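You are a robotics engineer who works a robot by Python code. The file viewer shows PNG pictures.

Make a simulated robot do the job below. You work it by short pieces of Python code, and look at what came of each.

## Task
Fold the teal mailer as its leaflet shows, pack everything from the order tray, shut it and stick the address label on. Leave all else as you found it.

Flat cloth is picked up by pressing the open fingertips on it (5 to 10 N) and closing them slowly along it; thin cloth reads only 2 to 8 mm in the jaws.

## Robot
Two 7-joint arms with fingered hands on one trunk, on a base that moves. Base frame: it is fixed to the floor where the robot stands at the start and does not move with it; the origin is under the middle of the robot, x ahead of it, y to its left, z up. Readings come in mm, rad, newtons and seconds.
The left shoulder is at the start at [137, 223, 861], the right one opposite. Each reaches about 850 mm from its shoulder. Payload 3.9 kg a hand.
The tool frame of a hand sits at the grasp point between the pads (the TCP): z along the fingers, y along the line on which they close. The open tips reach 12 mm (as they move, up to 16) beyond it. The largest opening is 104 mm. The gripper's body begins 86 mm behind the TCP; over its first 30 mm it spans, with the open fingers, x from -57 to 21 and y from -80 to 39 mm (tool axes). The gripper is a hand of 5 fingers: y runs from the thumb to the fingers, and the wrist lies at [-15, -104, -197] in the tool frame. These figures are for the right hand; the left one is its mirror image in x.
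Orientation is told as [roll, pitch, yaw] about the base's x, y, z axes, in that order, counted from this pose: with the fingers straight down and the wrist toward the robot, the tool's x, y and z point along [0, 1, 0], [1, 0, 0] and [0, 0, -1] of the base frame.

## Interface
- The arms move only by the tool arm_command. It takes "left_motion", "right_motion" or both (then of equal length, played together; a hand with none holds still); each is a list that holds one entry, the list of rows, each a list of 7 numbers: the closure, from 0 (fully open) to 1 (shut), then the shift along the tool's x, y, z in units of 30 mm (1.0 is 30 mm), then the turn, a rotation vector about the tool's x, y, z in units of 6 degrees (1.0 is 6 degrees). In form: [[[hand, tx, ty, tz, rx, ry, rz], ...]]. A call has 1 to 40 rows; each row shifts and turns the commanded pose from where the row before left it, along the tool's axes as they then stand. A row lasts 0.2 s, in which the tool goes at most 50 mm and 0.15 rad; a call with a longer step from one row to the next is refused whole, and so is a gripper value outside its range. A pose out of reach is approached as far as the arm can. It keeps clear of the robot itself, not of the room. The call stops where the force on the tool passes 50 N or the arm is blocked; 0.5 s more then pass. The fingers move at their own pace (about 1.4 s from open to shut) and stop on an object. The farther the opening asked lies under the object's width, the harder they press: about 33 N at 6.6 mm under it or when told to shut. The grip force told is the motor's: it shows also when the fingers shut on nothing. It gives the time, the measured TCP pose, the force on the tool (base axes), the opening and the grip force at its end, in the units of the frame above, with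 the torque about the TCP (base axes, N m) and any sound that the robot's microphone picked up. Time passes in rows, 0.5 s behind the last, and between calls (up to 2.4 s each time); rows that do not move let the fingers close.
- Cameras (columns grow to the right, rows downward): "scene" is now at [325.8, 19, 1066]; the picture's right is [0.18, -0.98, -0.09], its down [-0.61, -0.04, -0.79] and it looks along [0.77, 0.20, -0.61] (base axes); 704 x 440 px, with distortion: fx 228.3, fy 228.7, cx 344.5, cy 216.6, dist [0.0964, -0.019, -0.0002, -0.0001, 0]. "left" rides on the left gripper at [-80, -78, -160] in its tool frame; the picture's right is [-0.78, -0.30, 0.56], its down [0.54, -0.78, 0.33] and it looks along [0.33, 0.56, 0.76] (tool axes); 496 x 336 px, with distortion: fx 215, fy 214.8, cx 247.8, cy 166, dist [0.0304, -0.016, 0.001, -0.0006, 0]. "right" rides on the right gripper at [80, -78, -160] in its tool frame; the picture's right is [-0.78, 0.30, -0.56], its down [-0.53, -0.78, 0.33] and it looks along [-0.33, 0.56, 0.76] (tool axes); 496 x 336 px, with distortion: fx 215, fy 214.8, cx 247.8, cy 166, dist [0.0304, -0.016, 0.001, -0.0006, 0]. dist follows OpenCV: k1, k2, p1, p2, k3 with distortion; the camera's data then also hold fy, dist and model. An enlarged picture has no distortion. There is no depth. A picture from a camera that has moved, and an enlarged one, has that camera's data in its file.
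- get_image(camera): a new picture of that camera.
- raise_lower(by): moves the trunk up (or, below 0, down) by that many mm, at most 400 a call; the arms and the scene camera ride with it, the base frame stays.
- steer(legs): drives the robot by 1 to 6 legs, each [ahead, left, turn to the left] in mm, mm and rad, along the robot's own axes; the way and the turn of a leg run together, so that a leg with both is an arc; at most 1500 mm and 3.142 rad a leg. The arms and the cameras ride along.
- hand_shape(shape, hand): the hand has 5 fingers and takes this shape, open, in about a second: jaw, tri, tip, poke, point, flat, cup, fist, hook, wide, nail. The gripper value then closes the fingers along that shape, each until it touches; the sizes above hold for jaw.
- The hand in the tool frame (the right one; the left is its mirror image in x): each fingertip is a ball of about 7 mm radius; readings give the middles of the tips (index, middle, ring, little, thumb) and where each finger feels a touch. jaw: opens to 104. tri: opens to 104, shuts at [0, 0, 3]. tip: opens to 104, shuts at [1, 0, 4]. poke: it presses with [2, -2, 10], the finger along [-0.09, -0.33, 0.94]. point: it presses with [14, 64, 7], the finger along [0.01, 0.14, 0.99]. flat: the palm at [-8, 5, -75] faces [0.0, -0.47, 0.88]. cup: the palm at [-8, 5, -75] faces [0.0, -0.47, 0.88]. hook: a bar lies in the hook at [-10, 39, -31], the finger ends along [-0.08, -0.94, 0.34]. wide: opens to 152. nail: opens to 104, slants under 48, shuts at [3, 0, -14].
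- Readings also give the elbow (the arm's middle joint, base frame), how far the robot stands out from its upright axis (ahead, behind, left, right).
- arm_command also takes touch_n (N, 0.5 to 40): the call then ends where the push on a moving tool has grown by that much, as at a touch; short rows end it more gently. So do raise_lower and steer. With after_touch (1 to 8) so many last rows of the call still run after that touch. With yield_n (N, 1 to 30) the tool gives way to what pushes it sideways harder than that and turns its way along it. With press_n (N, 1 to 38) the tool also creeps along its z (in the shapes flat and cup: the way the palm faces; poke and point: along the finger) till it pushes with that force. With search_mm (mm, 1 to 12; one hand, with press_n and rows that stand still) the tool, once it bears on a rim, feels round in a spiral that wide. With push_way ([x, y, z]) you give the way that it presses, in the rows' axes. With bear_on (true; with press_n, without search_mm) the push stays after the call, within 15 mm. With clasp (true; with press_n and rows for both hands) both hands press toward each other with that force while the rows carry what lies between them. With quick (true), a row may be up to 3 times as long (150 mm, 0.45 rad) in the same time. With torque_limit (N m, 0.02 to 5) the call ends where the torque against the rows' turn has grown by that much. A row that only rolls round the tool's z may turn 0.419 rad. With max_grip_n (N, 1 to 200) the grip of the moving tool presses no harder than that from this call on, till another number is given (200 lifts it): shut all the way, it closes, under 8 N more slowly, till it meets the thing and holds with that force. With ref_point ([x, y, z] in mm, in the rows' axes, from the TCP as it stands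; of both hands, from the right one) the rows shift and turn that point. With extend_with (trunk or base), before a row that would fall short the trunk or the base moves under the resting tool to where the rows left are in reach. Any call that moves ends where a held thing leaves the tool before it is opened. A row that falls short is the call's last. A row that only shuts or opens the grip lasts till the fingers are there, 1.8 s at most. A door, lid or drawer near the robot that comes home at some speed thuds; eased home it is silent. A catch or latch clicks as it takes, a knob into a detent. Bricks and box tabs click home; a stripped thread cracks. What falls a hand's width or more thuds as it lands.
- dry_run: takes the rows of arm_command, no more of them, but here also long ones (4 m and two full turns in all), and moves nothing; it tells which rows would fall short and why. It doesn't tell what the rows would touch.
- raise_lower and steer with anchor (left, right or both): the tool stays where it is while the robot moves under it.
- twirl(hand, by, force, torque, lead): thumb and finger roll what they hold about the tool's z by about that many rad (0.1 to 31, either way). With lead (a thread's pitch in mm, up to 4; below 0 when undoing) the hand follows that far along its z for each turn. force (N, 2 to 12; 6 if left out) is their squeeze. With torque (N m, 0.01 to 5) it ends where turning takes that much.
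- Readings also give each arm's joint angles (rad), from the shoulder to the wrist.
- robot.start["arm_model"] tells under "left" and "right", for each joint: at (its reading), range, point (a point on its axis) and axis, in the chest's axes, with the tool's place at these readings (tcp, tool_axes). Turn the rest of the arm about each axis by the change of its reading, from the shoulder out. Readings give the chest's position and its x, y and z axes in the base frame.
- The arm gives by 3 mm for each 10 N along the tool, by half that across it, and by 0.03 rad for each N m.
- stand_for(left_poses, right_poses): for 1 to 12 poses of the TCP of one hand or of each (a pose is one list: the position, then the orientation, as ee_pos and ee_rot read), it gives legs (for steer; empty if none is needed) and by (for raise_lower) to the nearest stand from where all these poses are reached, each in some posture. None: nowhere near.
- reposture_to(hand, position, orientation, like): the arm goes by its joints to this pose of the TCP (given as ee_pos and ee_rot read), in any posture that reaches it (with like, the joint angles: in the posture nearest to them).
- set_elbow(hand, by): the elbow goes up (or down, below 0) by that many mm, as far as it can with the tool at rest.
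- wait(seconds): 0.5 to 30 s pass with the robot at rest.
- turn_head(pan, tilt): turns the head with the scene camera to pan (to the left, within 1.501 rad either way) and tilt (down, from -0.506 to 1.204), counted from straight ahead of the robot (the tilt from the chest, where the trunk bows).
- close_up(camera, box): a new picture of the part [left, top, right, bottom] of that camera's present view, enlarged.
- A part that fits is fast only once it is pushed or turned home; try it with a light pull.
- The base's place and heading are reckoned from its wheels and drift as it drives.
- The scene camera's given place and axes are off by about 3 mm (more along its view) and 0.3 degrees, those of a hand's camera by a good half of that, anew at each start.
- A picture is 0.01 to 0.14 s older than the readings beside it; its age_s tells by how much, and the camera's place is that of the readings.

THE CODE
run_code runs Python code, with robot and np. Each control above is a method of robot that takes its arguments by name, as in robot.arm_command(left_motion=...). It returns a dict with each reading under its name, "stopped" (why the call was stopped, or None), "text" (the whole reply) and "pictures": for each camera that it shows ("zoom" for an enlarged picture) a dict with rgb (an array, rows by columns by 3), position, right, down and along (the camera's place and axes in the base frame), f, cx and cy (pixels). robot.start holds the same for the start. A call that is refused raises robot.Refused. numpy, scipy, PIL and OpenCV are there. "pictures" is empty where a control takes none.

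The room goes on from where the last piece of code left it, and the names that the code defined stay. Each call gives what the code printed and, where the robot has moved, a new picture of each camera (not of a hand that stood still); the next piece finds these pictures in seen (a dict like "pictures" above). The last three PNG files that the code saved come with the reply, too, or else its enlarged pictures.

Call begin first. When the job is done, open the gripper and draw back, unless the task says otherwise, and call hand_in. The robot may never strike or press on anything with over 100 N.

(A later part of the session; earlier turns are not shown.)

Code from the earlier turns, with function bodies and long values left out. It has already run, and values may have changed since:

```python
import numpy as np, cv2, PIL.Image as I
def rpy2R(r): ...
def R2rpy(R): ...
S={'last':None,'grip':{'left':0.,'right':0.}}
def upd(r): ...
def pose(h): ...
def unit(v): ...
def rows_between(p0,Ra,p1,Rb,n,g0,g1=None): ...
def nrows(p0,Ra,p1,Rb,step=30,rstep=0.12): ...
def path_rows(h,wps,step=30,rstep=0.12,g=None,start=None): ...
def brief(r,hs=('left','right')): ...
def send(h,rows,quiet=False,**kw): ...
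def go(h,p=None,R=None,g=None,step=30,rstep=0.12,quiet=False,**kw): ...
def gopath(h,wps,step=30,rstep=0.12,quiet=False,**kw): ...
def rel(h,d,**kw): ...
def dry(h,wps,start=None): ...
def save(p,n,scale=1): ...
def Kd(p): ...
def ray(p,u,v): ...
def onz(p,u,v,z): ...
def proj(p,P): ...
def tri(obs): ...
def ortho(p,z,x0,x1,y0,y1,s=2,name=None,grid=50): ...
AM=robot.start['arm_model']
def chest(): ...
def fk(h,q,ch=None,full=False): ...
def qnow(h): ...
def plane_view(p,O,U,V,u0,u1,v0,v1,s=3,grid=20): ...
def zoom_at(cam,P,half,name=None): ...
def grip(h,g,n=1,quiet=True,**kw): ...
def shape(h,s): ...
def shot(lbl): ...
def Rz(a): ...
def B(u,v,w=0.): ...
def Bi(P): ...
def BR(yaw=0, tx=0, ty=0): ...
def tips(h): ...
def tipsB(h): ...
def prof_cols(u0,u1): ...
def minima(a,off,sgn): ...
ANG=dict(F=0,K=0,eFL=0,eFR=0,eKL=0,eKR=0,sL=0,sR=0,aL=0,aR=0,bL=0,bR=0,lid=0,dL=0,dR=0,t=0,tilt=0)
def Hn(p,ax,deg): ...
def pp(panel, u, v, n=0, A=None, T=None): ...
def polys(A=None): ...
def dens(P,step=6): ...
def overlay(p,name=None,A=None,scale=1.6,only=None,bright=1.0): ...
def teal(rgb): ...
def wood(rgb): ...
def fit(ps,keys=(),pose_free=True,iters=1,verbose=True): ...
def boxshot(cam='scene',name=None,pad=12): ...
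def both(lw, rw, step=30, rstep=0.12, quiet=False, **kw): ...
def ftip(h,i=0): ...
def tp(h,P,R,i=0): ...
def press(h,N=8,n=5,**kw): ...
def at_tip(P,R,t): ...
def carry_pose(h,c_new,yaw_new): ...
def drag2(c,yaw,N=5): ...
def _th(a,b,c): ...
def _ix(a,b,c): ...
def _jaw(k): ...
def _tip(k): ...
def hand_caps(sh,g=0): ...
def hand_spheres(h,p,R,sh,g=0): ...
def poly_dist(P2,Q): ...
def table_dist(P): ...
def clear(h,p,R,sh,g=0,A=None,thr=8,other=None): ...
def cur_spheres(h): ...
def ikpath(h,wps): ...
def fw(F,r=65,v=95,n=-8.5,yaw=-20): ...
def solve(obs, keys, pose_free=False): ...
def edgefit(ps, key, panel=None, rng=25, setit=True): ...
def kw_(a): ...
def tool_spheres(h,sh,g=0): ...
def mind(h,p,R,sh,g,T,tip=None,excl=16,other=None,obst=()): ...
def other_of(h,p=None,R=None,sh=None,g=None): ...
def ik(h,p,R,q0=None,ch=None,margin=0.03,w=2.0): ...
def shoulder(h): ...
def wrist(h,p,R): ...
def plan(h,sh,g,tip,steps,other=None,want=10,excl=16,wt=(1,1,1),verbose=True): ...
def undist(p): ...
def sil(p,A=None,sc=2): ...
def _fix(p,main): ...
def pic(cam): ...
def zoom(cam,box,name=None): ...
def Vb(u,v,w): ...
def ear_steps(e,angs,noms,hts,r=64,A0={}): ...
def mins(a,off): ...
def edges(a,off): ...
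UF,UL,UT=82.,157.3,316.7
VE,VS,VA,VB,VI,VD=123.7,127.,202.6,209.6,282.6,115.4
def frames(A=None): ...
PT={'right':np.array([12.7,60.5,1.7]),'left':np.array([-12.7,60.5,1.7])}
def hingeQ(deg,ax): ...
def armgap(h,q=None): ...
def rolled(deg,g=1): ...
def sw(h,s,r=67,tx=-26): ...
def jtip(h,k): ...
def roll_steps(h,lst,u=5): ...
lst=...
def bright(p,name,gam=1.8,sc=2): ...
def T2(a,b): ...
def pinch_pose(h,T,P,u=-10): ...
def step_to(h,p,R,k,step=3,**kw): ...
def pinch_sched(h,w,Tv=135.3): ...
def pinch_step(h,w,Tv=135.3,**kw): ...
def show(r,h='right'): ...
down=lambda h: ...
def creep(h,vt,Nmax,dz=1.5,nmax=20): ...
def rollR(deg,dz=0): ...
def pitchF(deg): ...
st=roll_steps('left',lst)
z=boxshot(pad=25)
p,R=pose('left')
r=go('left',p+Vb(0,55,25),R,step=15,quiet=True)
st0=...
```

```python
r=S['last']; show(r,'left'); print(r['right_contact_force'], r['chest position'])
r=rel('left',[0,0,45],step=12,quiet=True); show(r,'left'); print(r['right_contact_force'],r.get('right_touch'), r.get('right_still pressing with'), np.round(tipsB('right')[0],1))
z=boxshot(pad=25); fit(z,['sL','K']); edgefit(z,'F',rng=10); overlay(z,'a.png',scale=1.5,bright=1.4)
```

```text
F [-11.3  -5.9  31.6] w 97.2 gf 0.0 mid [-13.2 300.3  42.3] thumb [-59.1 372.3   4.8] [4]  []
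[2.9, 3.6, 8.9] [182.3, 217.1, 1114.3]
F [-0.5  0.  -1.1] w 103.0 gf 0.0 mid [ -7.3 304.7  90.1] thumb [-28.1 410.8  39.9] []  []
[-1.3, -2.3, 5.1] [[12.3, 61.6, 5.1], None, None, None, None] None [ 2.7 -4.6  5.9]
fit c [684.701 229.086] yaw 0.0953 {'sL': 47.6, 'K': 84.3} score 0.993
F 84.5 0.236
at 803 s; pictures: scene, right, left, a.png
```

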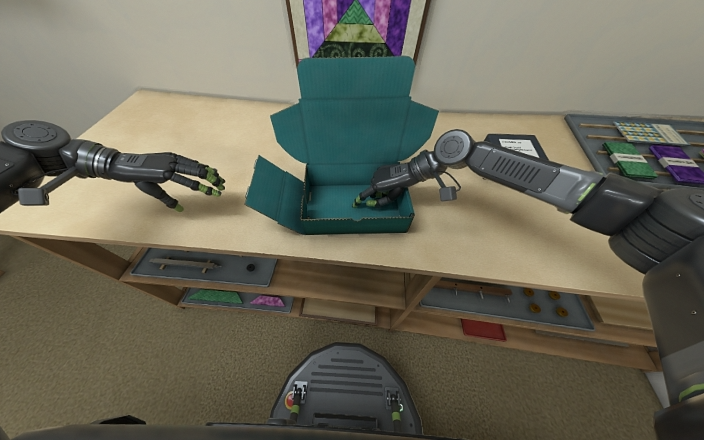

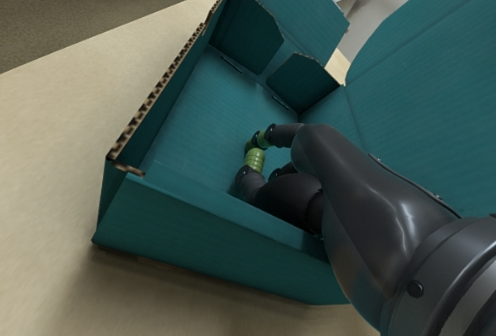

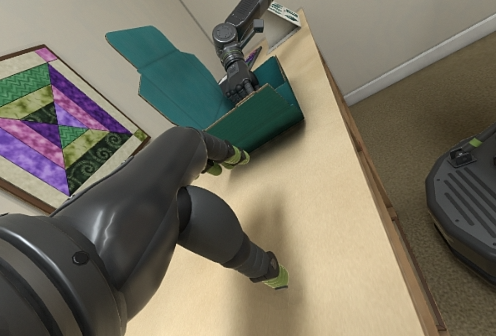

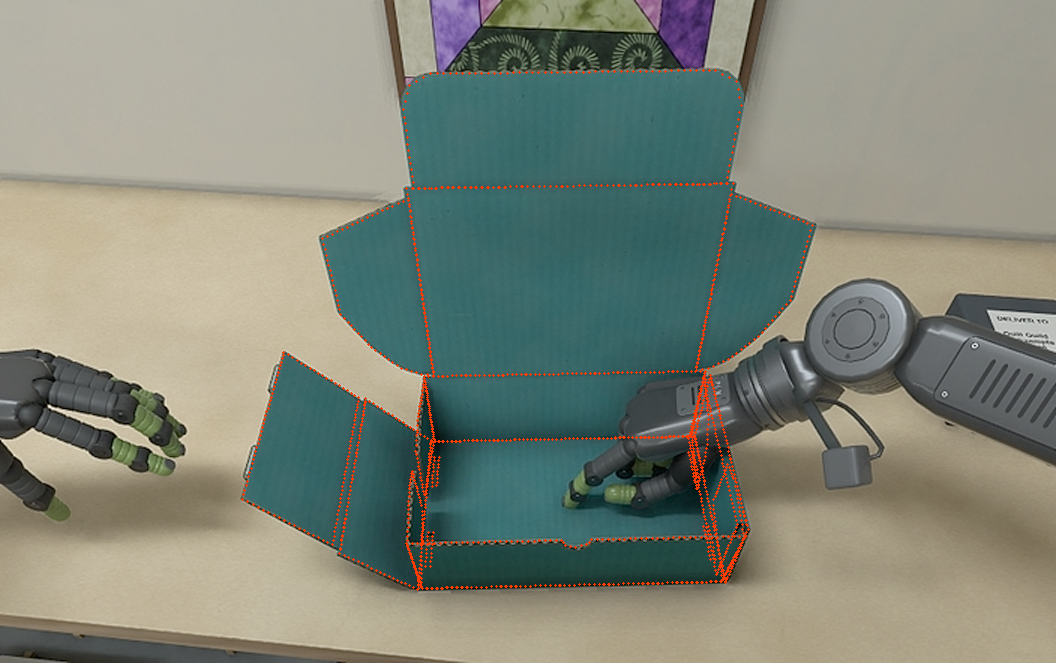

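```python
r=rel('right',[0,0,12],step=6,quiet=True)
Rh=BR(85,-6)
r=go('right',at_tip(B(-8,0,16),Rh,ftip('right')),Rh,step=8,quiet=True)
r=press('right',15); print(np.round(tipsB('right')[0],1))
st0=roll_steps('left',[(0,52,-38,0,46),(0,54,-35,0,56),(0,55,-32,0,66),(0,55,-32,0,76),(0,57,-32,0,86),(0,57,-32,0,91)])
r=go('left',st0[0][0]+Vb(0,30,3),st0[0][1],step=15,quiet=True); show(r,'left')
r=gopath('left',[x[:2] for x in st0[:3]],step=6,rstep=0.05,quiet=True); show(r,'left')
r=gopath('left',[x[:2] for x in st0[3:]],step=6,rstep=0.05,quiet=True); show(r,'left')
ANG['sL']=91
z=boxshot(pad=25); fit(z,['sL','K']); edgefit(z,'F',rng=10); overlay(z,'a.png',scale=1.5,bright=1.4)
```

```text
right pos [690.3, 167.4, 817.9] rot [0.0, -0.136, 1.576] F [0.2, -4.4, 12.6] T [0.82, 0.22, 0.1] w 0.0 gf 0.0
  stopped: None | left_mean force: [0.06, 0.06, -0.05] ; right_mean force: [0.17, -3.12, 9.16] ; right_still pressing with: 15 ; right_touch: [[16.0, 65.0, 4.0], -, -, -, -] ; right joints allow a turn about the tool's z of: [0.524, -2.269]
[-9.   1.7  5.9]
F [ 0.2  1.1 -0.8] w 103.0 gf 0.1 mid [  7.  256.8  94.7] thumb [ -7.2 351.3  23.4] []  []
F [ 0.1 -0.4  0. ] w 103.0 gf 0.0 mid [  3.  191.8 119.7] thumb [-11.3 292.5  57.6] []  []
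F [ 0.7  1.1 -0.9] w 102.5 gf 0.1 mid [  5.2 132.6 137.7] thumb [ -9.5 233.3  77.9] [1]  []
fit c [684.711 229.006] yaw 0.0932 {'sL': 90.9, 'K': 84.1} score 0.992
F 84.5 0.243
at 817 s; pictures: scene, right, left, a.png
```

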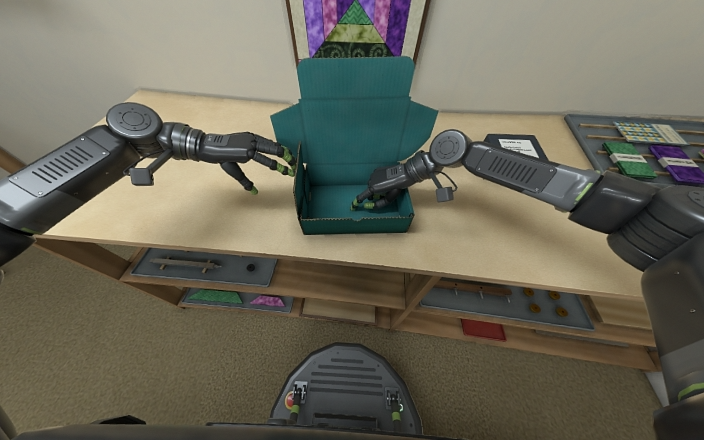

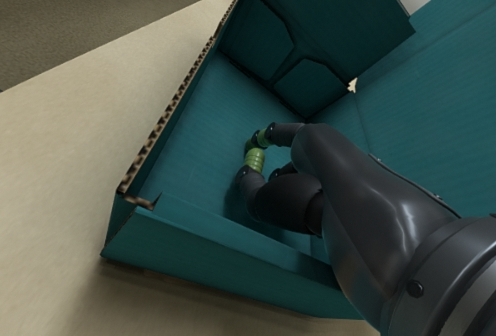

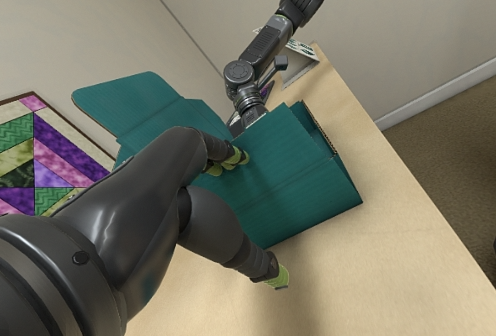

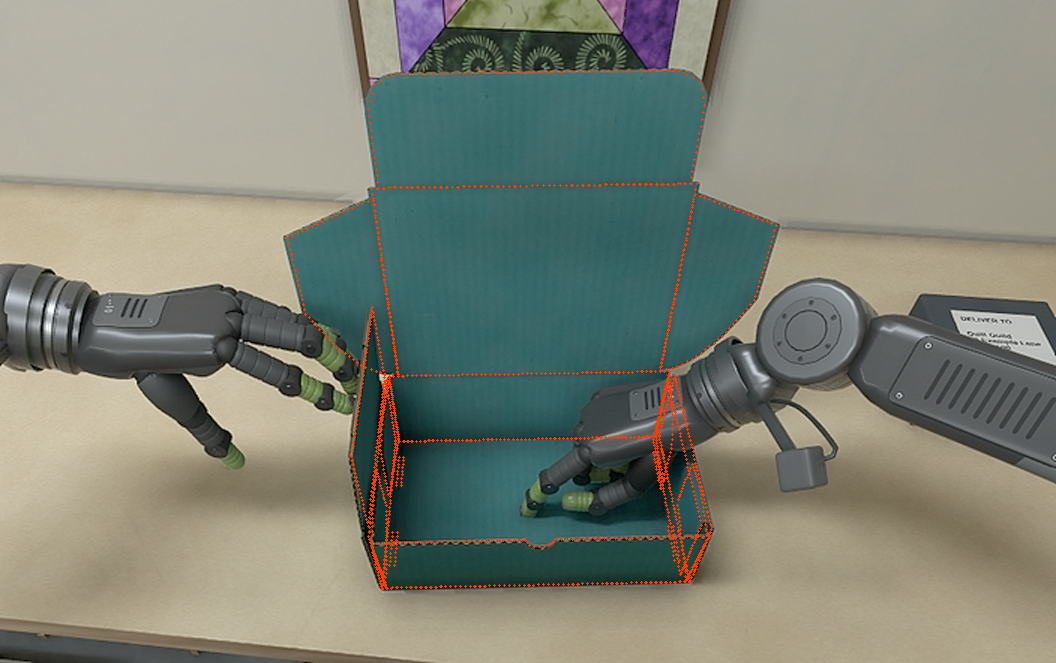

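```python
st=roll_steps('left',[(12,58,-29,0,92),(25,58,-26,0,92),(38,58,-22,0,92),(50,58,-18,0,92),(62,58,-14,0,92),(75,58,-10,0,92)])
for i in (0,2,4):
    r=gopath('left',[x[:2] for x in st[i:i+2]],step=4,rstep=0.05,quiet=True); show(r,'left')
ANG.update(sL=92,aL=37,bL=37)
z=boxshot(pad=25); fit(z,['K']); edgefit(z,'F',rng=10); overlay(z,'a.png',scale=1.5,bright=1.4)
z=zoom_at('right',B(0,120,60),110); bright(z,'b.png',1.8,1.5)
```

```text
F [0.9 2.  0. ] w 102.6 gf 0.1 mid [  5.5 106.6 136.6] thumb [ -9.8 211.9  86.8] [1]  []
F [-0.1  1.3  1. ] w 102.7 gf 0.1 mid [  8.3  82.6 125.2] thumb [ -7.8 194.2  91.1] [1]  []
F [0.8 0.5 1.1] w 102.7 gf 0.2 mid [  3.6  64.7 101.3] thumb [-12.1 180.   82.8] [1]  []
fit c [684.422 230.021] yaw 0.0857 {'K': 84.0} score 0.991
F 84.5 0.252
at 823 s; pictures: scene, left, a.png, b.png
```

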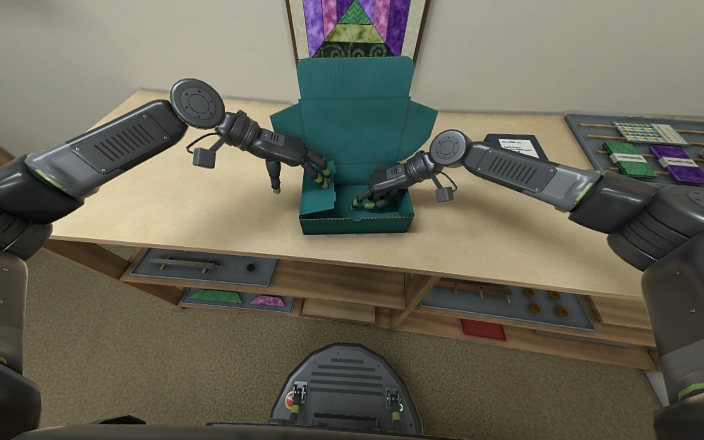

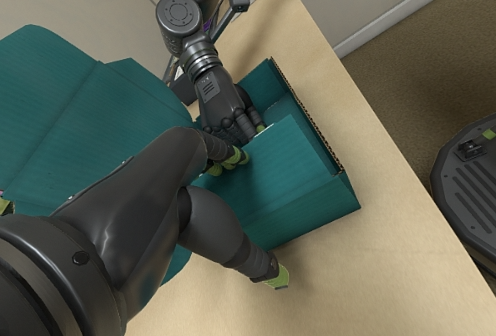

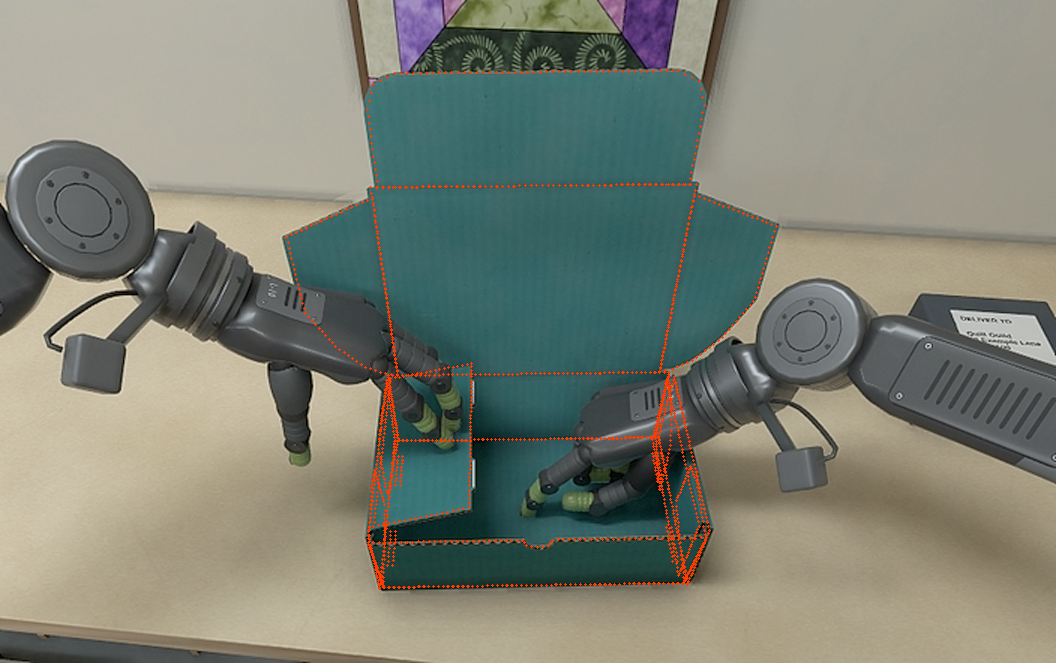

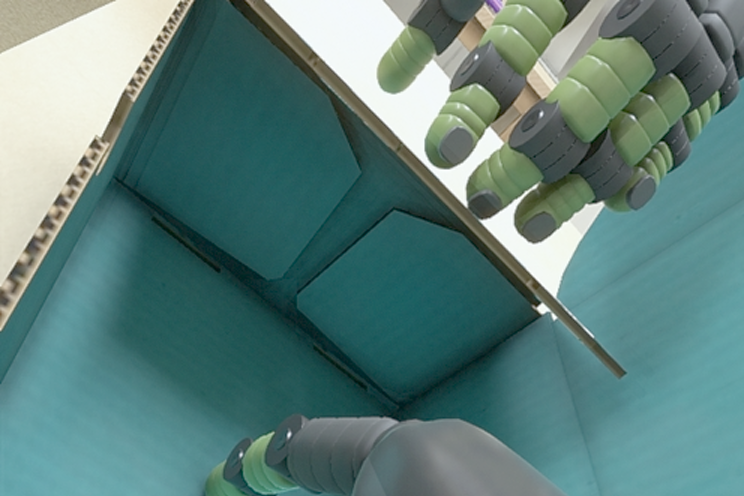

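```python
for T_,P_ in [((176,74),(74,100)),((162,66),(74,95)),((150,62),(73,90))]:
    p,R,k=pinch_pose('left',T_,P_); r=step_to('left',p,R,k,quiet=True); r=grip('left',k,2); show(r,'left')
p,R,k=pinch_pose('left',(136,62),(61,80)); print(k,S['grip']['left'])
r=step_to('left',p,R,S['grip']['left'],step=2,quiet=True); show(r,'left')
ANG.update(sL=90,aL=48,bL=48)
z=boxshot(pad=25); fit(z,['K']); edgefit(z,'F',rng=10); overlay(z,'a.png',scale=1.5,bright=1.4)
z=zoom_at('right',B(0,120,60),110); bright(z,'b.png',1.8,1.5)
```

```text
F [-0.7  0.9  1.9] w 91.4 gf 0.0 mid [ 1.5 74.4 99.3] thumb [ -9.2 177.6  73.4] [1]  []
F [ 0.  -0.7  1.2] w 80.7 gf 0.0 mid [ 0.4 72.2 95.5] thumb [ -9.1 162.   67.2] [1]  []
F [-0.2  1.6  0.7] w 67.8 gf 0.0 mid [ 2.2 72.  88.9] thumb [ -9.2 150.2  61.5] [1]  []
0.39298306929716686 0.34679904447079446
F [-1.   0.5  0. ] w 67.8 gf 0.1 mid [ 1.  59.2 77.6] thumb [-10.6 140.   59.6] [1]  []
fit c [684.944 228.979] yaw 0.0925 {'K': 84.1} score 0.993
F 84.5 0.27
at 830 s; pictures: scene, left, a.png, b.png
```

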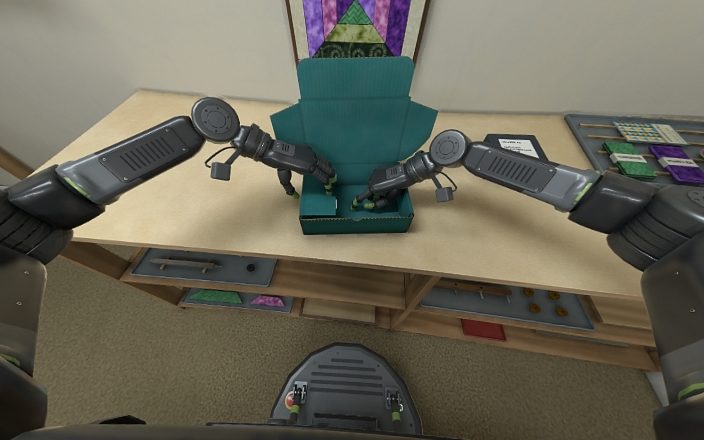

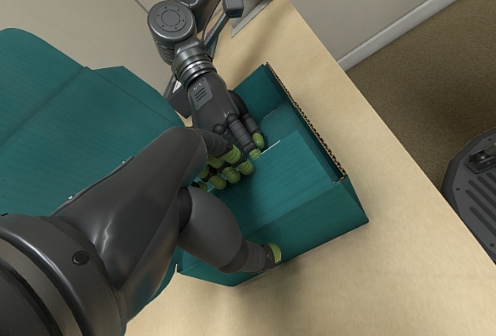

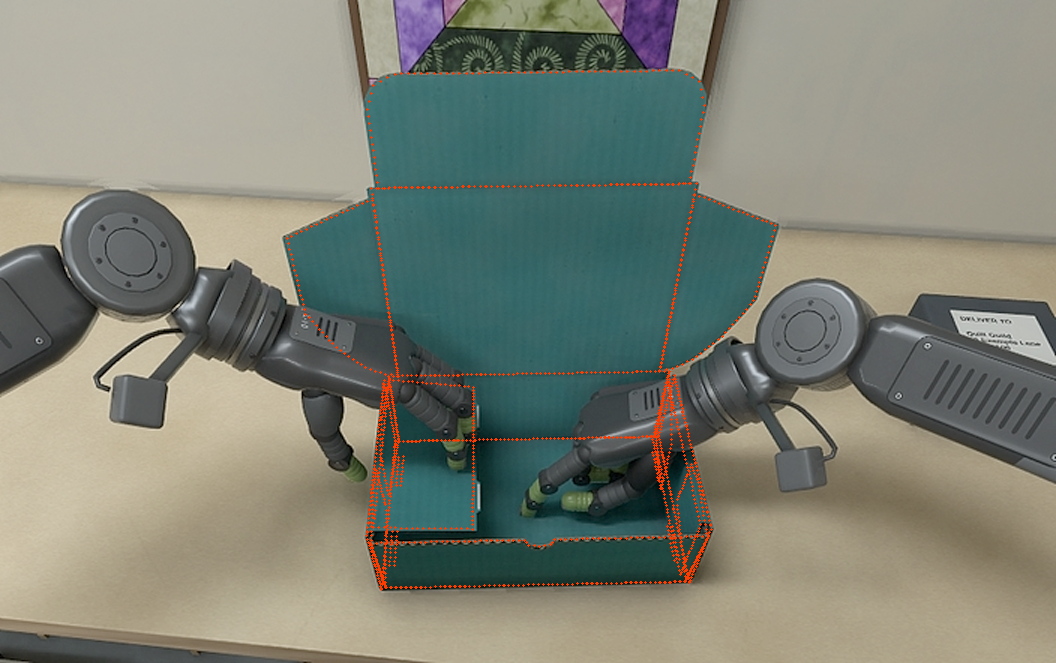

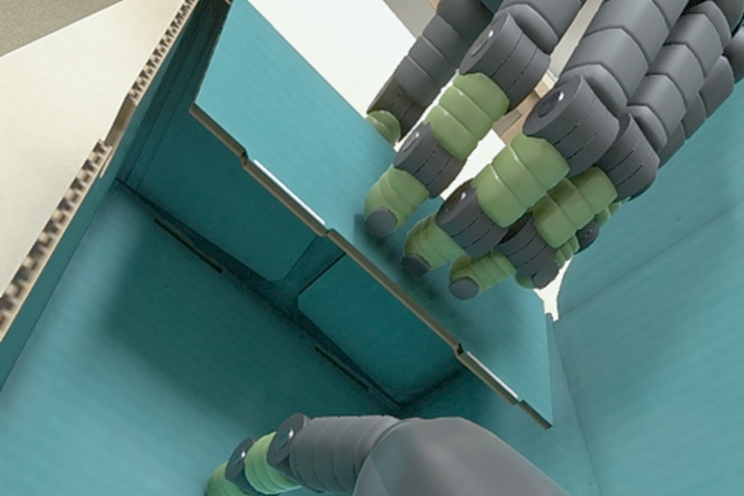

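```python
for w in (62,56,50,43,36):
    r=pinch_step('left',w)
    if np.linalg.norm(r['left_contact_force'])>9: break
ANG.update(sL=90,aL=70,bL=70)
z=boxshot(pad=25); fit(z,['K']); edgefit(z,'F',rng=10); overlay(z,'a.png',scale=1.5,bright=1.4)
z=zoom_at('right',B(0,120,40),110); bright(z,'b.png',1.8,1.5)
```

```text
w 62 th 106 F [-0.4  0.3  1.8] w 62.2 gf 0.1 mid [ 0.8 57.8 69.2] thumb [ -9.6 135.6  60.8] [1]  []
w 56 th 120 F [ 0.3 -0.6  1.1] w 57.4 gf 0.1 mid [-0.6 63.7 55.1] thumb [-11.7 136.3  59.2] [1]  []
w 50 th 132 F [ 1.1 -0.6  1.2] w 50.9 gf 0.1 mid [ 4.1 75.  46. ] thumb [ -7.6 138.8  59.6] [1]  []
w 43 th 143 F [-0.1  0.9  0.6] w 39.7 gf 2.2 mid [ 1.1 82.2 36.6] thumb [-10.6 132.9  53.2] [0, 1, 2, 4]  []
w 36 th 153 F [-0.8  3.8  4.4] w 32.4 gf 2.6 mid [-0.2 89.4 32.2] thumb [-11.  133.6  48.2] [0, 1, 4]  []
fit c [684.108 228.664] yaw 0.09 {'K': 84.4} score 0.995
F 86.5 0.244
at 842 s; pictures: scene, left, a.png, b.png
```

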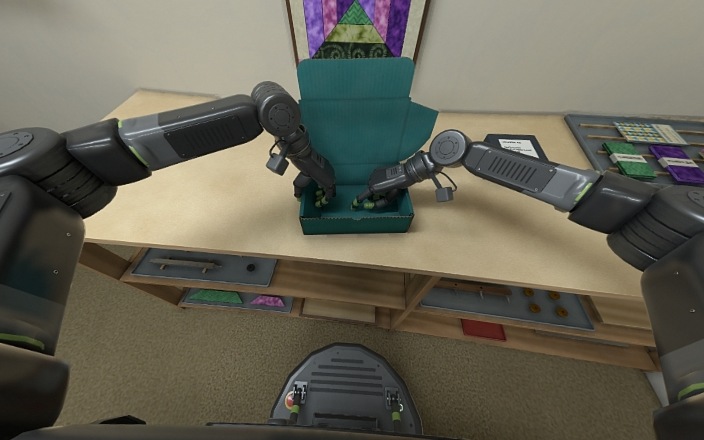

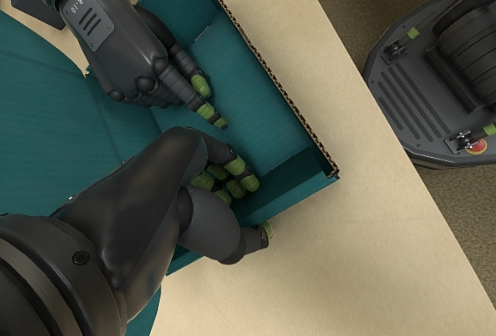

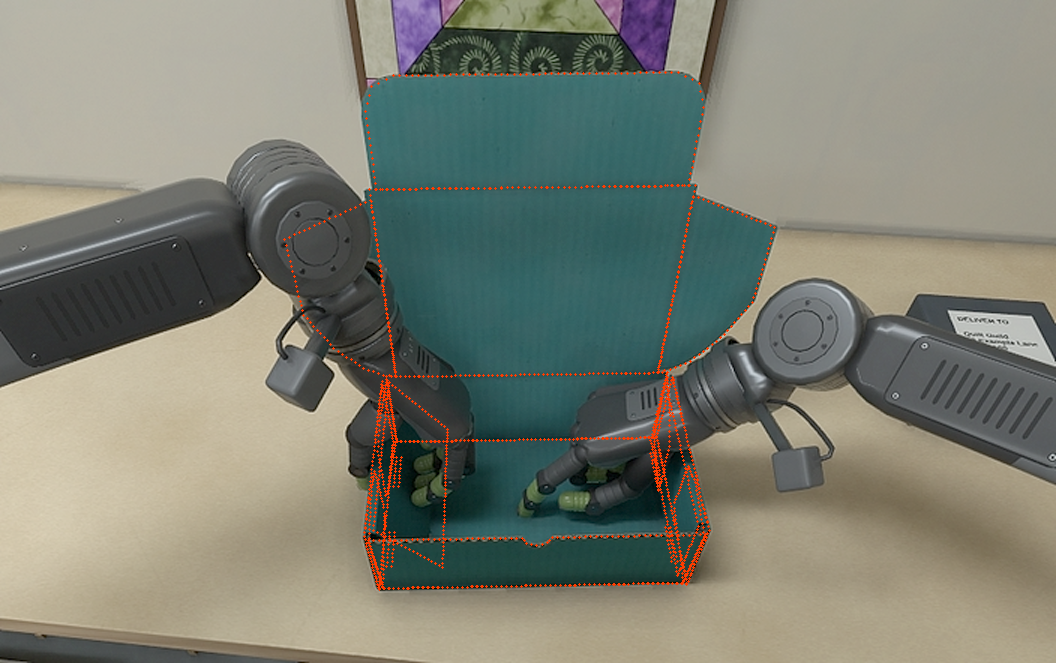

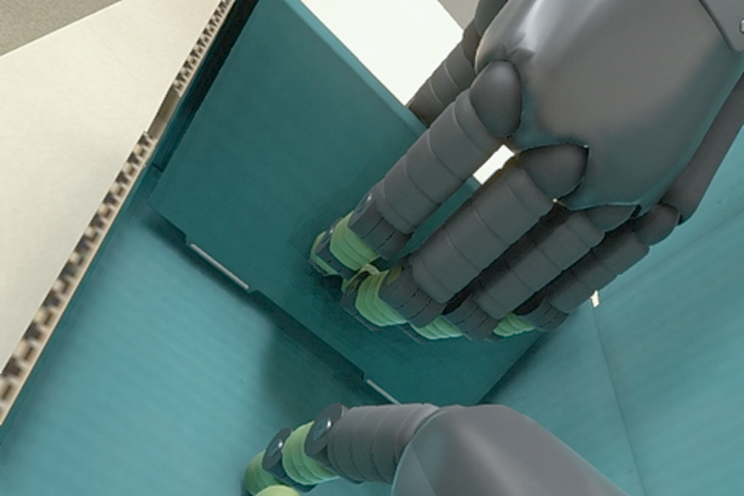

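```python
for w in (27,21,15,9):
    p,R,k,th=pinch_sched('left',w); print(np.round(Bi(p),1),np.round(np.degrees(R2rpy(R))))
    r=pinch_step('left',w)
    if np.linalg.norm(r['left_contact_force'])>10: break
ANG.update(sL=90,aL=88,bL=88)
z=boxshot(pad=25); fit(z,['K']); edgefit(z,'F',rng=10); overlay(z,'a.png',scale=1.5,bright=1.4)
z=zoom_at('right',B(0,120,30),100); bright(z,'b.png',1.8,1.5)
```

```text
[-10.  115.2  39. ] [  0.  22. -85.]
w 27 th 163 F [-0.2  1.7  1.9] w 30.0 gf 11.5 mid [ 0.4 94.7 27.2] thumb [ -9.8 133.   45.3] [0, 1, 4]  []
[-10.  118.   35.9] [  0.  23. -85.]
w 21 th 170 F [-1.3  0.7  8.6] w 26.6 gf 27.0 mid [ 0.8 96.2 29.1] thumb [-11.3 129.7  43.9] [0, 1, 2, 4]  []
[-10.  120.8  33.2] [  0.  23. -85.]
w 15 th 176 F [ 0.1 -1.   2.7] w 14.2 gf 3.3 mid [  1.5 112.8  21.2] thumb [ -9.7 135.5  31.6] [0, 1, 4]  ['heard: click, click']
[-10.  123.5  30.9] [  0.  20. -85.]
w 9 th 182 F [ 2.4 -3.5 -0.3] w 10.9 gf 12.9 mid [  1.9 111.8  23. ] thumb [-10.1 132.   32.5] [0, 1, 2, 4]  ['heard: click, click']
fit c [684.582 229.081] yaw 0.0913 {'K': 84.7} score 0.994
F 86.0 0.239
at 851 s; pictures: scene, right, left, a.png, b.png
```

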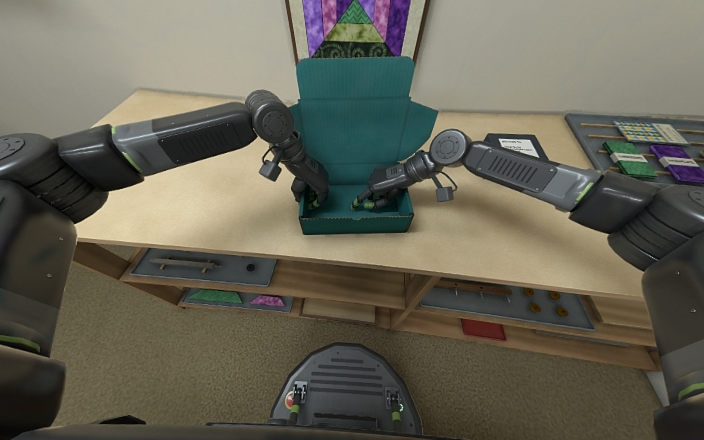

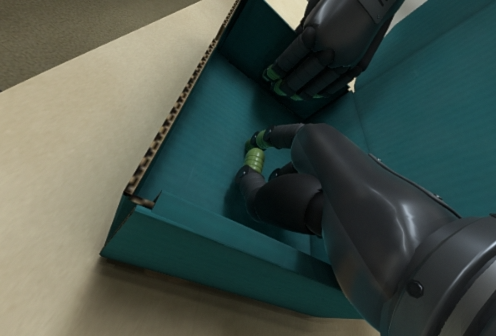

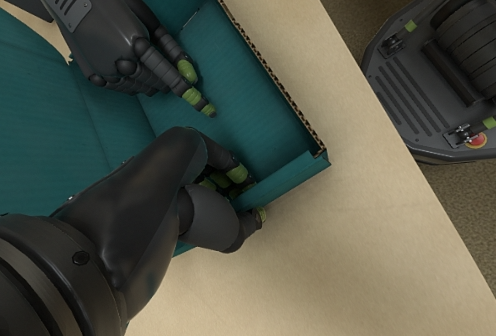

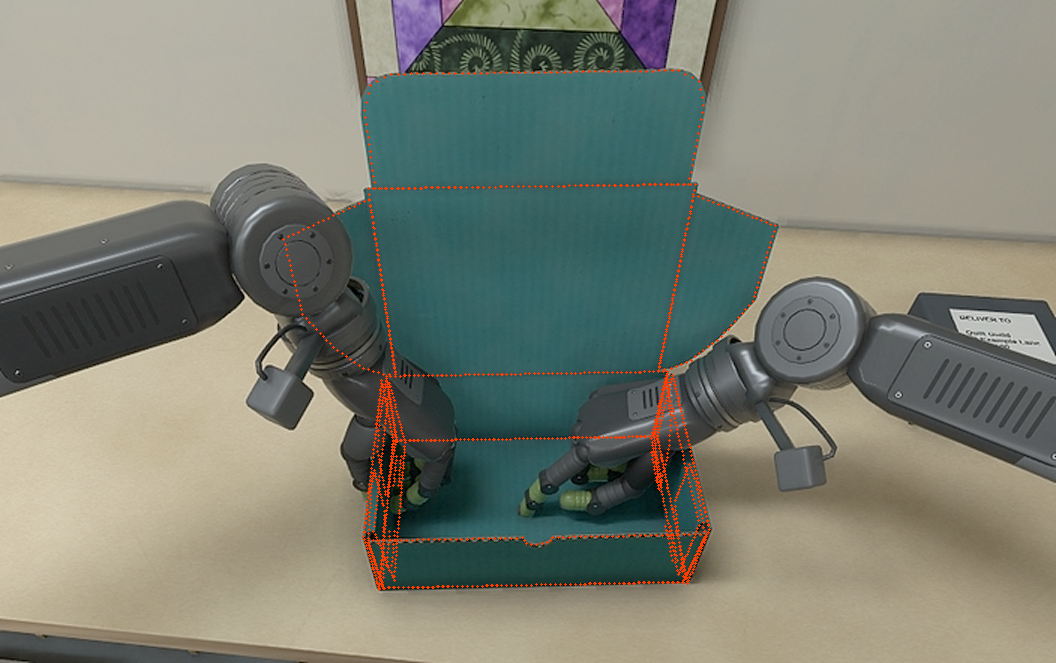

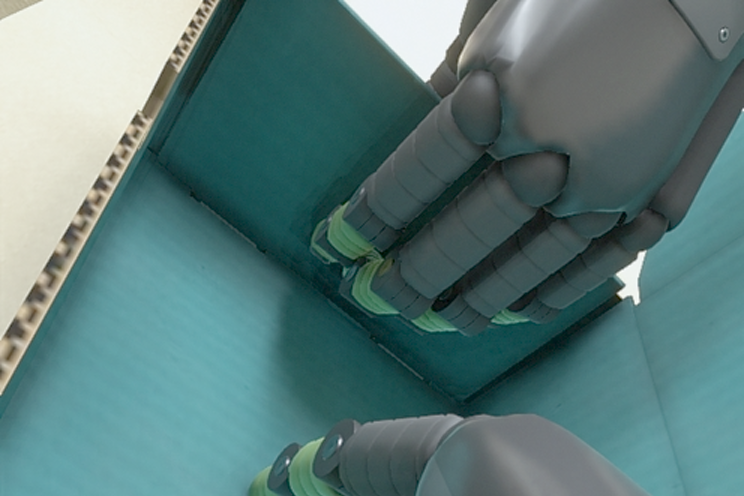

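```python
r=grip('left',0.62,5); show(r,'left')
p,R=pose('left')
r=go('left',B(-10,122,42),BR(-90,5),step=4,rstep=0.05,quiet=True); show(r,'left')
r=go('left',B(-10,124,115),BR(-90,0),step=10,quiet=True); show(r,'left')
ANG.update(sL=90,aL=90,bL=90)
z=boxshot(pad=25); fit(z,['K']); edgefit(z,'F',rng=10); bright(z,'a.png',1.4,1.5)
z=zoom_at('right',B(0,120,30),100); bright(z,'b.png',1.8,1.5)
```

```text
F [-0.3  0.6 -0.1] w 40.4 gf 0.1 mid [-0.2 99.8 15.6] thumb [ -9.9 151.1  35.9] []  []
F [ 1.  -0.3  0. ] w 40.4 gf 0.1 mid [ 0.7 96.  37.1] thumb [ -9.1 150.8  42.8] []  []
F [-1.2 -0.7  0.4] w 40.4 gf 0.2 mid [  0.2  96.8 110.9] thumb [ -9.7 151.9 112. ] []  []
fit c [684.849 229.026] yaw 0.0893 {'K': 84.8} score 0.994
F 86.0 0.23
at 858 s; pictures: scene, left, a.png, b.png
```

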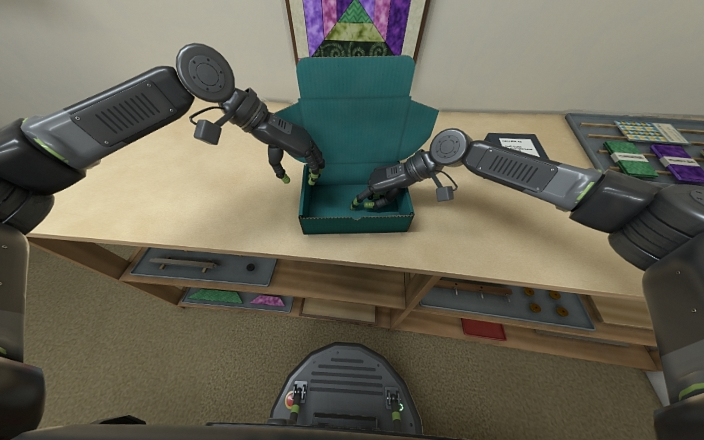

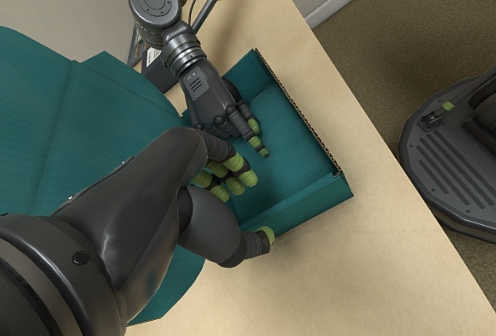

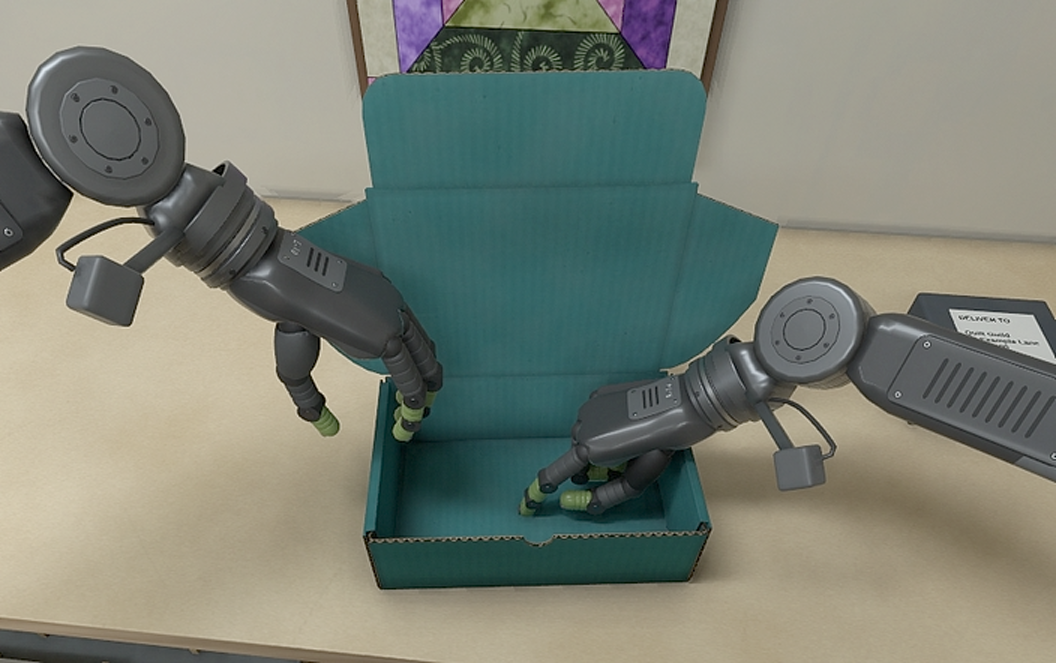

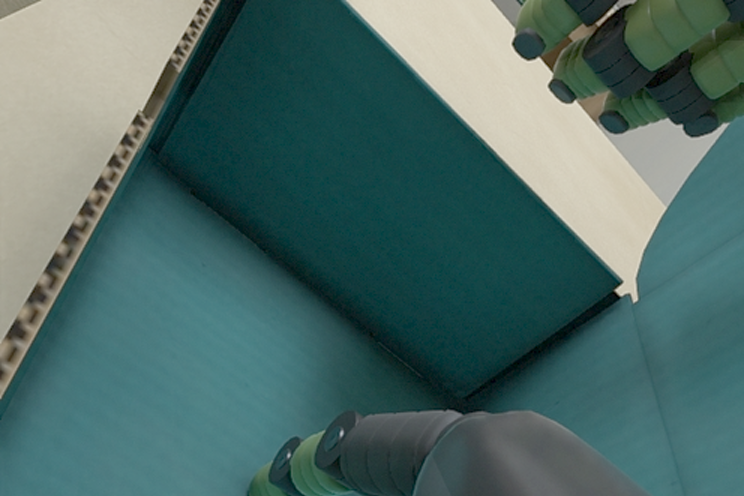

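```python
ANG.update(eFL=90,eFR=90,eKL=90,eKR=90)
r=go('left',B(-10,230,170),BR(-90,-15),step=20,quiet=True)
print(clear('left',*pose('left'),'point',thr=25))
shape('left','point')
def dust_steps(h,lst_):
    g=1 if h=='left' else -1; k='dL' if g==1 else 'dR'; out=[]
    for a,lid,r_,d,nom in lst_:
        A={k:a,'lid':lid}; out.append((pp(k,UL+d,g*(VD+r_),-8.5,A=A),A,(g*nom[0],nom[1],g*nom[2])))
    return out
DL=[(8,0,47,56,(-95,-30,0)),(20,10,50,56,(-95,-30,0)),(32,22,53,58,(-95,-30,0)),(50,12,51,58,(-90,-30,0)),(70,6,50,58,(-80,-25,0)),(90,3,50,58,(-68,-20,0)),(110,0,50,58,(-55,-20,0)),(125,0,50,58,(-45,-20,0)),(135,0,50,58,(-40,-20,0))]
WL=plan('left','point',0,PT['left'],dust_steps('left',DL),other=other_of('right'),want=8)
```

```text
[]
[ 96. 163. 130.] [-79. -22. -19.] 5.9 dL ik 0.1 0.0 [ 1.4  0.6 -1.1  0.7  2.3 -1.6 -1.2]
[ 75. 165. 129.] [-87. -26. -10.] 10.0 dL ik 0.0 0.0 [ 1.4  0.7 -1.1  0.8  2.3 -1.5 -1.3]
[ 52. 165. 123.] [-91. -28.  -5.] 14.2 dL ik 0.0 0.0 [ 1.3  0.8 -1.   1.   2.3 -1.5 -1.4]
[ 49. 155. 128.] [-88. -29.  -3.] 14.0 dL ik 0.0 0.0 [ 1.2  0.8 -1.   1.2  2.3 -1.3 -1.3]
[ 44. 140. 131.] [-79. -25.  -2.] 13.1 dL ik 0.0 0.0 [ 1.2  1.  -1.   1.5  2.2 -1.1 -1.1]
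[ 41. 124. 134.] [-68. -20.  -1.] 12.4 dL ik 0.0 0.0 [ 1.3  1.  -1.1  1.7  2.  -0.9 -0.7]
[ 44. 106. 136.] [-55. -20.  -0.] 13.0 dL ik 0.0 0.0 [ 1.3  1.1 -1.1  1.9  1.5 -0.7 -0.1]
[ 48.  94. 136.] [-45. -20.  -0.] 13.4 dL ik 0.0 0.0 [ 1.2  1.  -1.1  2.1  1.1 -0.8  0.3]
[ 53.  86. 135.] [-40. -20.  -0.] 13.6 dL ik 0.0 0.0 [ 1.2  1.  -1.1  2.1  1.  -0.9  0.5]
at 861 s; pictures: scene, left
```

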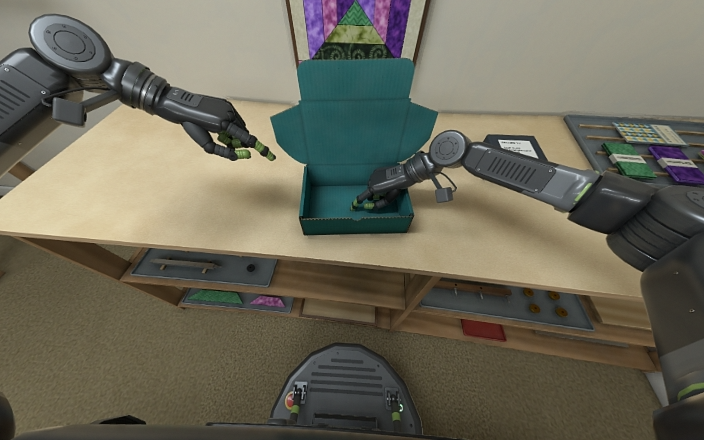

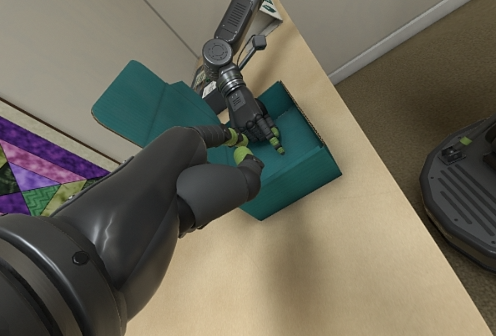

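```python
r=rel('right',[0,0,15],step=6,quiet=True)
r=rel('right',Vb(-10,0,105),step=20,quiet=True)
r=upd(robot.steer(legs=[[28,-32,0.06]])); print(r['robot x, y, heading'],r['stopped'])
z=boxshot(pad=25); fit(z,['K']); edgefit(z,'F',rng=10); edgefit(z,'dL',rng=15); edgefit(z,'dR',rng=15); overlay(z,'a.png',scale=1.5,bright=1.4)
z=zoom_at('left',B(0,-120,30),110); bright(z,'b.png',1.8,1.5)
Rh=BR(85,-3)
print(clear('right',at_tip(B(-18,5,7),Rh,ftip('right')),Rh,'point',thr=15), clear('right',at_tip(B(-18,5,7),Rh,ftip('right')),Rh,'point',thr=15,A={'lid':22}))
print(AM['left']['range'])
```

```text
[215.4, 189.2, 0.075] None
fit c [684.08  230.128] yaw 0.0959 {'K': 84.9} score 0.992
F 86.0 0.251
dL -7.0 0.017
dR 9.5 0.03
[('index', 'floor', -2.0), ('index', 'table', 0.2)] [('index', 'floor', -2.0), ('index', 'table', 0.2), ('palm', 'dR', -1.4)]
[[-1.15192, 2.96706], [-0.40143, 2.56563], [-2.56563, 2.56563], [0.03491, 2.51327], [-2.86234, 2.86234], [-2.00713, 2.00713], [-3.00197, 3.00197]]
at 866 s; pictures: scene, right, left, a.png, b.png
```

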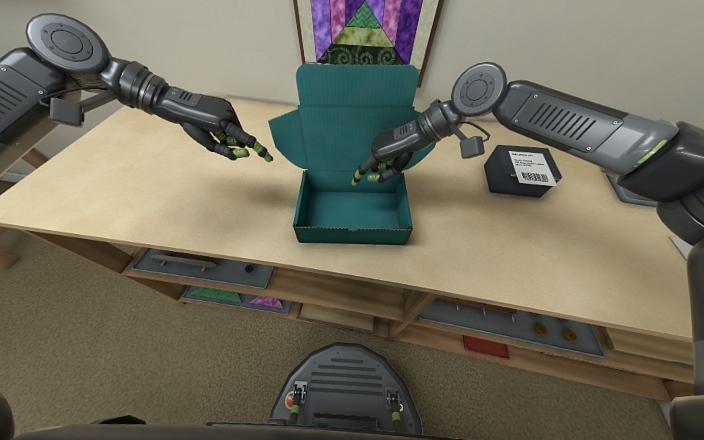

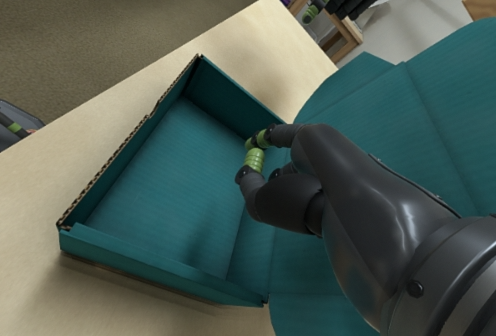

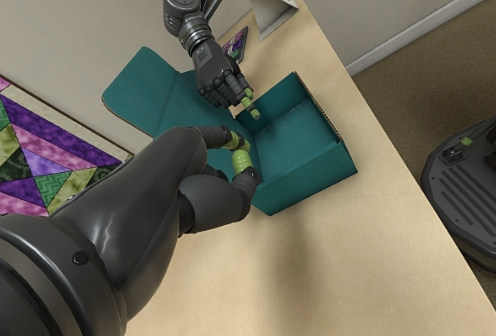

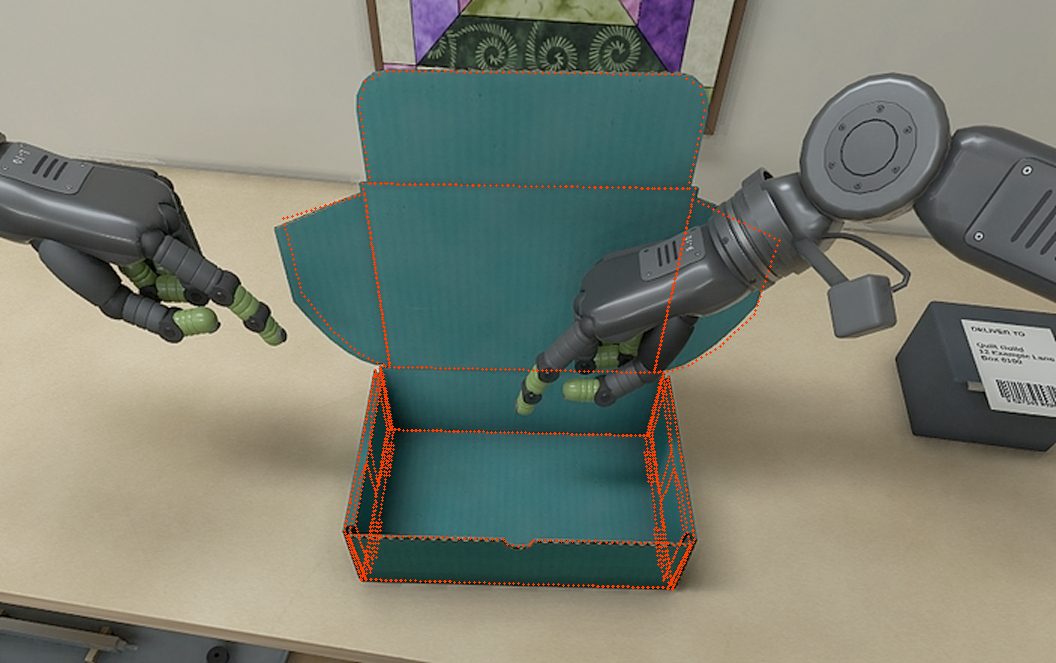

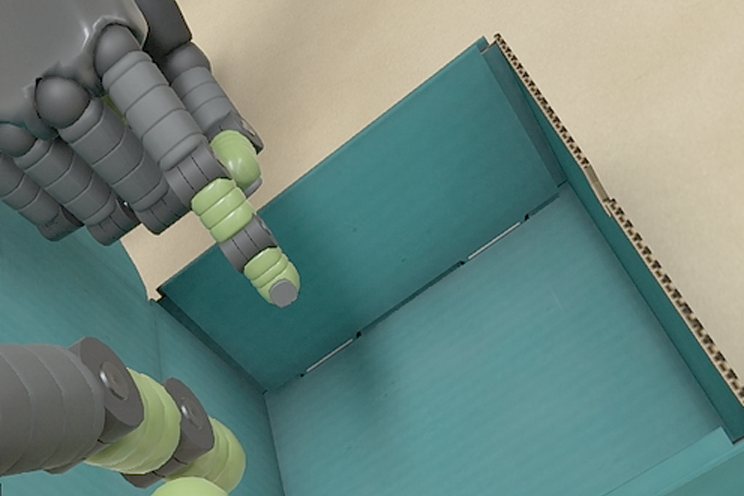

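```python
ANG.update(dL=8,dR=0); fit(z if False else boxshot(pad=25),['dL','K'])
z=zoom_at('right',B(0,120,20),100); bright(z,'b.png',1.8,1.5)
r=go('right',at_tip(B(-18,5,20),Rh,ftip('right')),Rh,step=15,touch_n=5,quiet=True)
r=press('right',20); print(np.round(tipsB('right')[0],1))
TL=ftip('left')
WL=plan('left','point',0,TL,dust_steps('left',DL),other=other_of('right'),want=8)
p0,R0l=WL[0]
r=gopath('left',[(p0+Vb(8,45,0),R0l),(p0+Vb(8,0,0),R0l)],step=12,touch_n=4,quiet=True); show(r,'left'); print(np.round(tipsB('left')[0],1))
z=boxshot(pad=25); fit(z,['dL','K']); overlay(z,'a.png',scale=1.5,bright=1.4)
```

```text
fit c [683.584 230.267] yaw 0.0956 {'dL': 8.7, 'K': 84.7} score 0.992
right pos [679.6, 174.7, 819.4] rot [0.002, -0.09, 1.578] F [-0.5, -4.3, 15.6] T [1.08, 0.19, 0.1] w 0.0 gf 0.0
  stopped: None | left_mean force: [-0.05, -0.07, 0.19] ; right_mean force: [-0.08, -3.86, 11.37] ; right_still pressing with: 20 ; right_touch: [[13.9, 67.6, 2.5], -, -, -, -] ; right joints allow a turn about the tool's z of: [3.142, -2.618]
[-17.1  13.7   5.8]
[ 96. 163. 130.] [-83. -22. -18.] 5.3 dL ik 0.1 0.0 [ 1.4  0.6 -1.1  0.7  2.3 -1.7 -1.3]
[ 75. 165. 129.] [-89. -26.  -9.] 9.3 dL ik 0.0 0.0 [ 1.3  0.7 -1.1  0.9  2.3 -1.6 -1.4]
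[ 52. 165. 124.] [-92. -28.  -4.] 13.5 dL ik 0.0 0.0 [ 1.3  0.8 -1.   1.1  2.3 -1.5 -1.4]
[ 49. 155. 128.] [-89. -29.  -2.] 14.0 dL ik 0.0 0.0 [ 1.2  0.9 -1.   1.2  2.3 -1.4 -1.3]
[ 44. 140. 131.] [-79. -25.  -1.] 13.8 dL ik 0.0 0.0 [ 1.2  1.  -1.   1.5  2.2 -1.1 -1.1]
[ 41. 124. 134.] [-67. -20.  -1.] 13.4 dL ik 0.0 0.0 [ 1.2  1.1 -1.1  1.8  2.  -0.9 -0.7]
[ 45. 106. 136.] [-55. -20.  -0.] 14.3 dL ik 0.0 0.0 [ 1.2  1.1 -1.1  2.   1.6 -0.7 -0.2]
[ 49.  94. 136.] [-45. -20.  -0.] 14.8 dL ik 0.0 0.0 [ 1.2  1.1 -1.1  2.1  1.2 -0.7  0.3]
[ 53.  86. 136.] [-40. -20.  -0.] 15.0 dL ik 0.0 0.0 [ 1.2  1.1 -1.1  2.2  1.  -0.8  0.5]
F [ 0.1 -0.4 -0.3] w 96.2 gf 0.1 mid [130.9 249.2 148. ] thumb [100.6 202.8 142.1] []  []
[103.3 162.1 129.2]
fit c [684.219 234.78 ] yaw 0.0951 {'dL': 9.5, 'K': 84.9} score 0.992
at 881 s; pictures: scene, right, left, b.png, a.png
```

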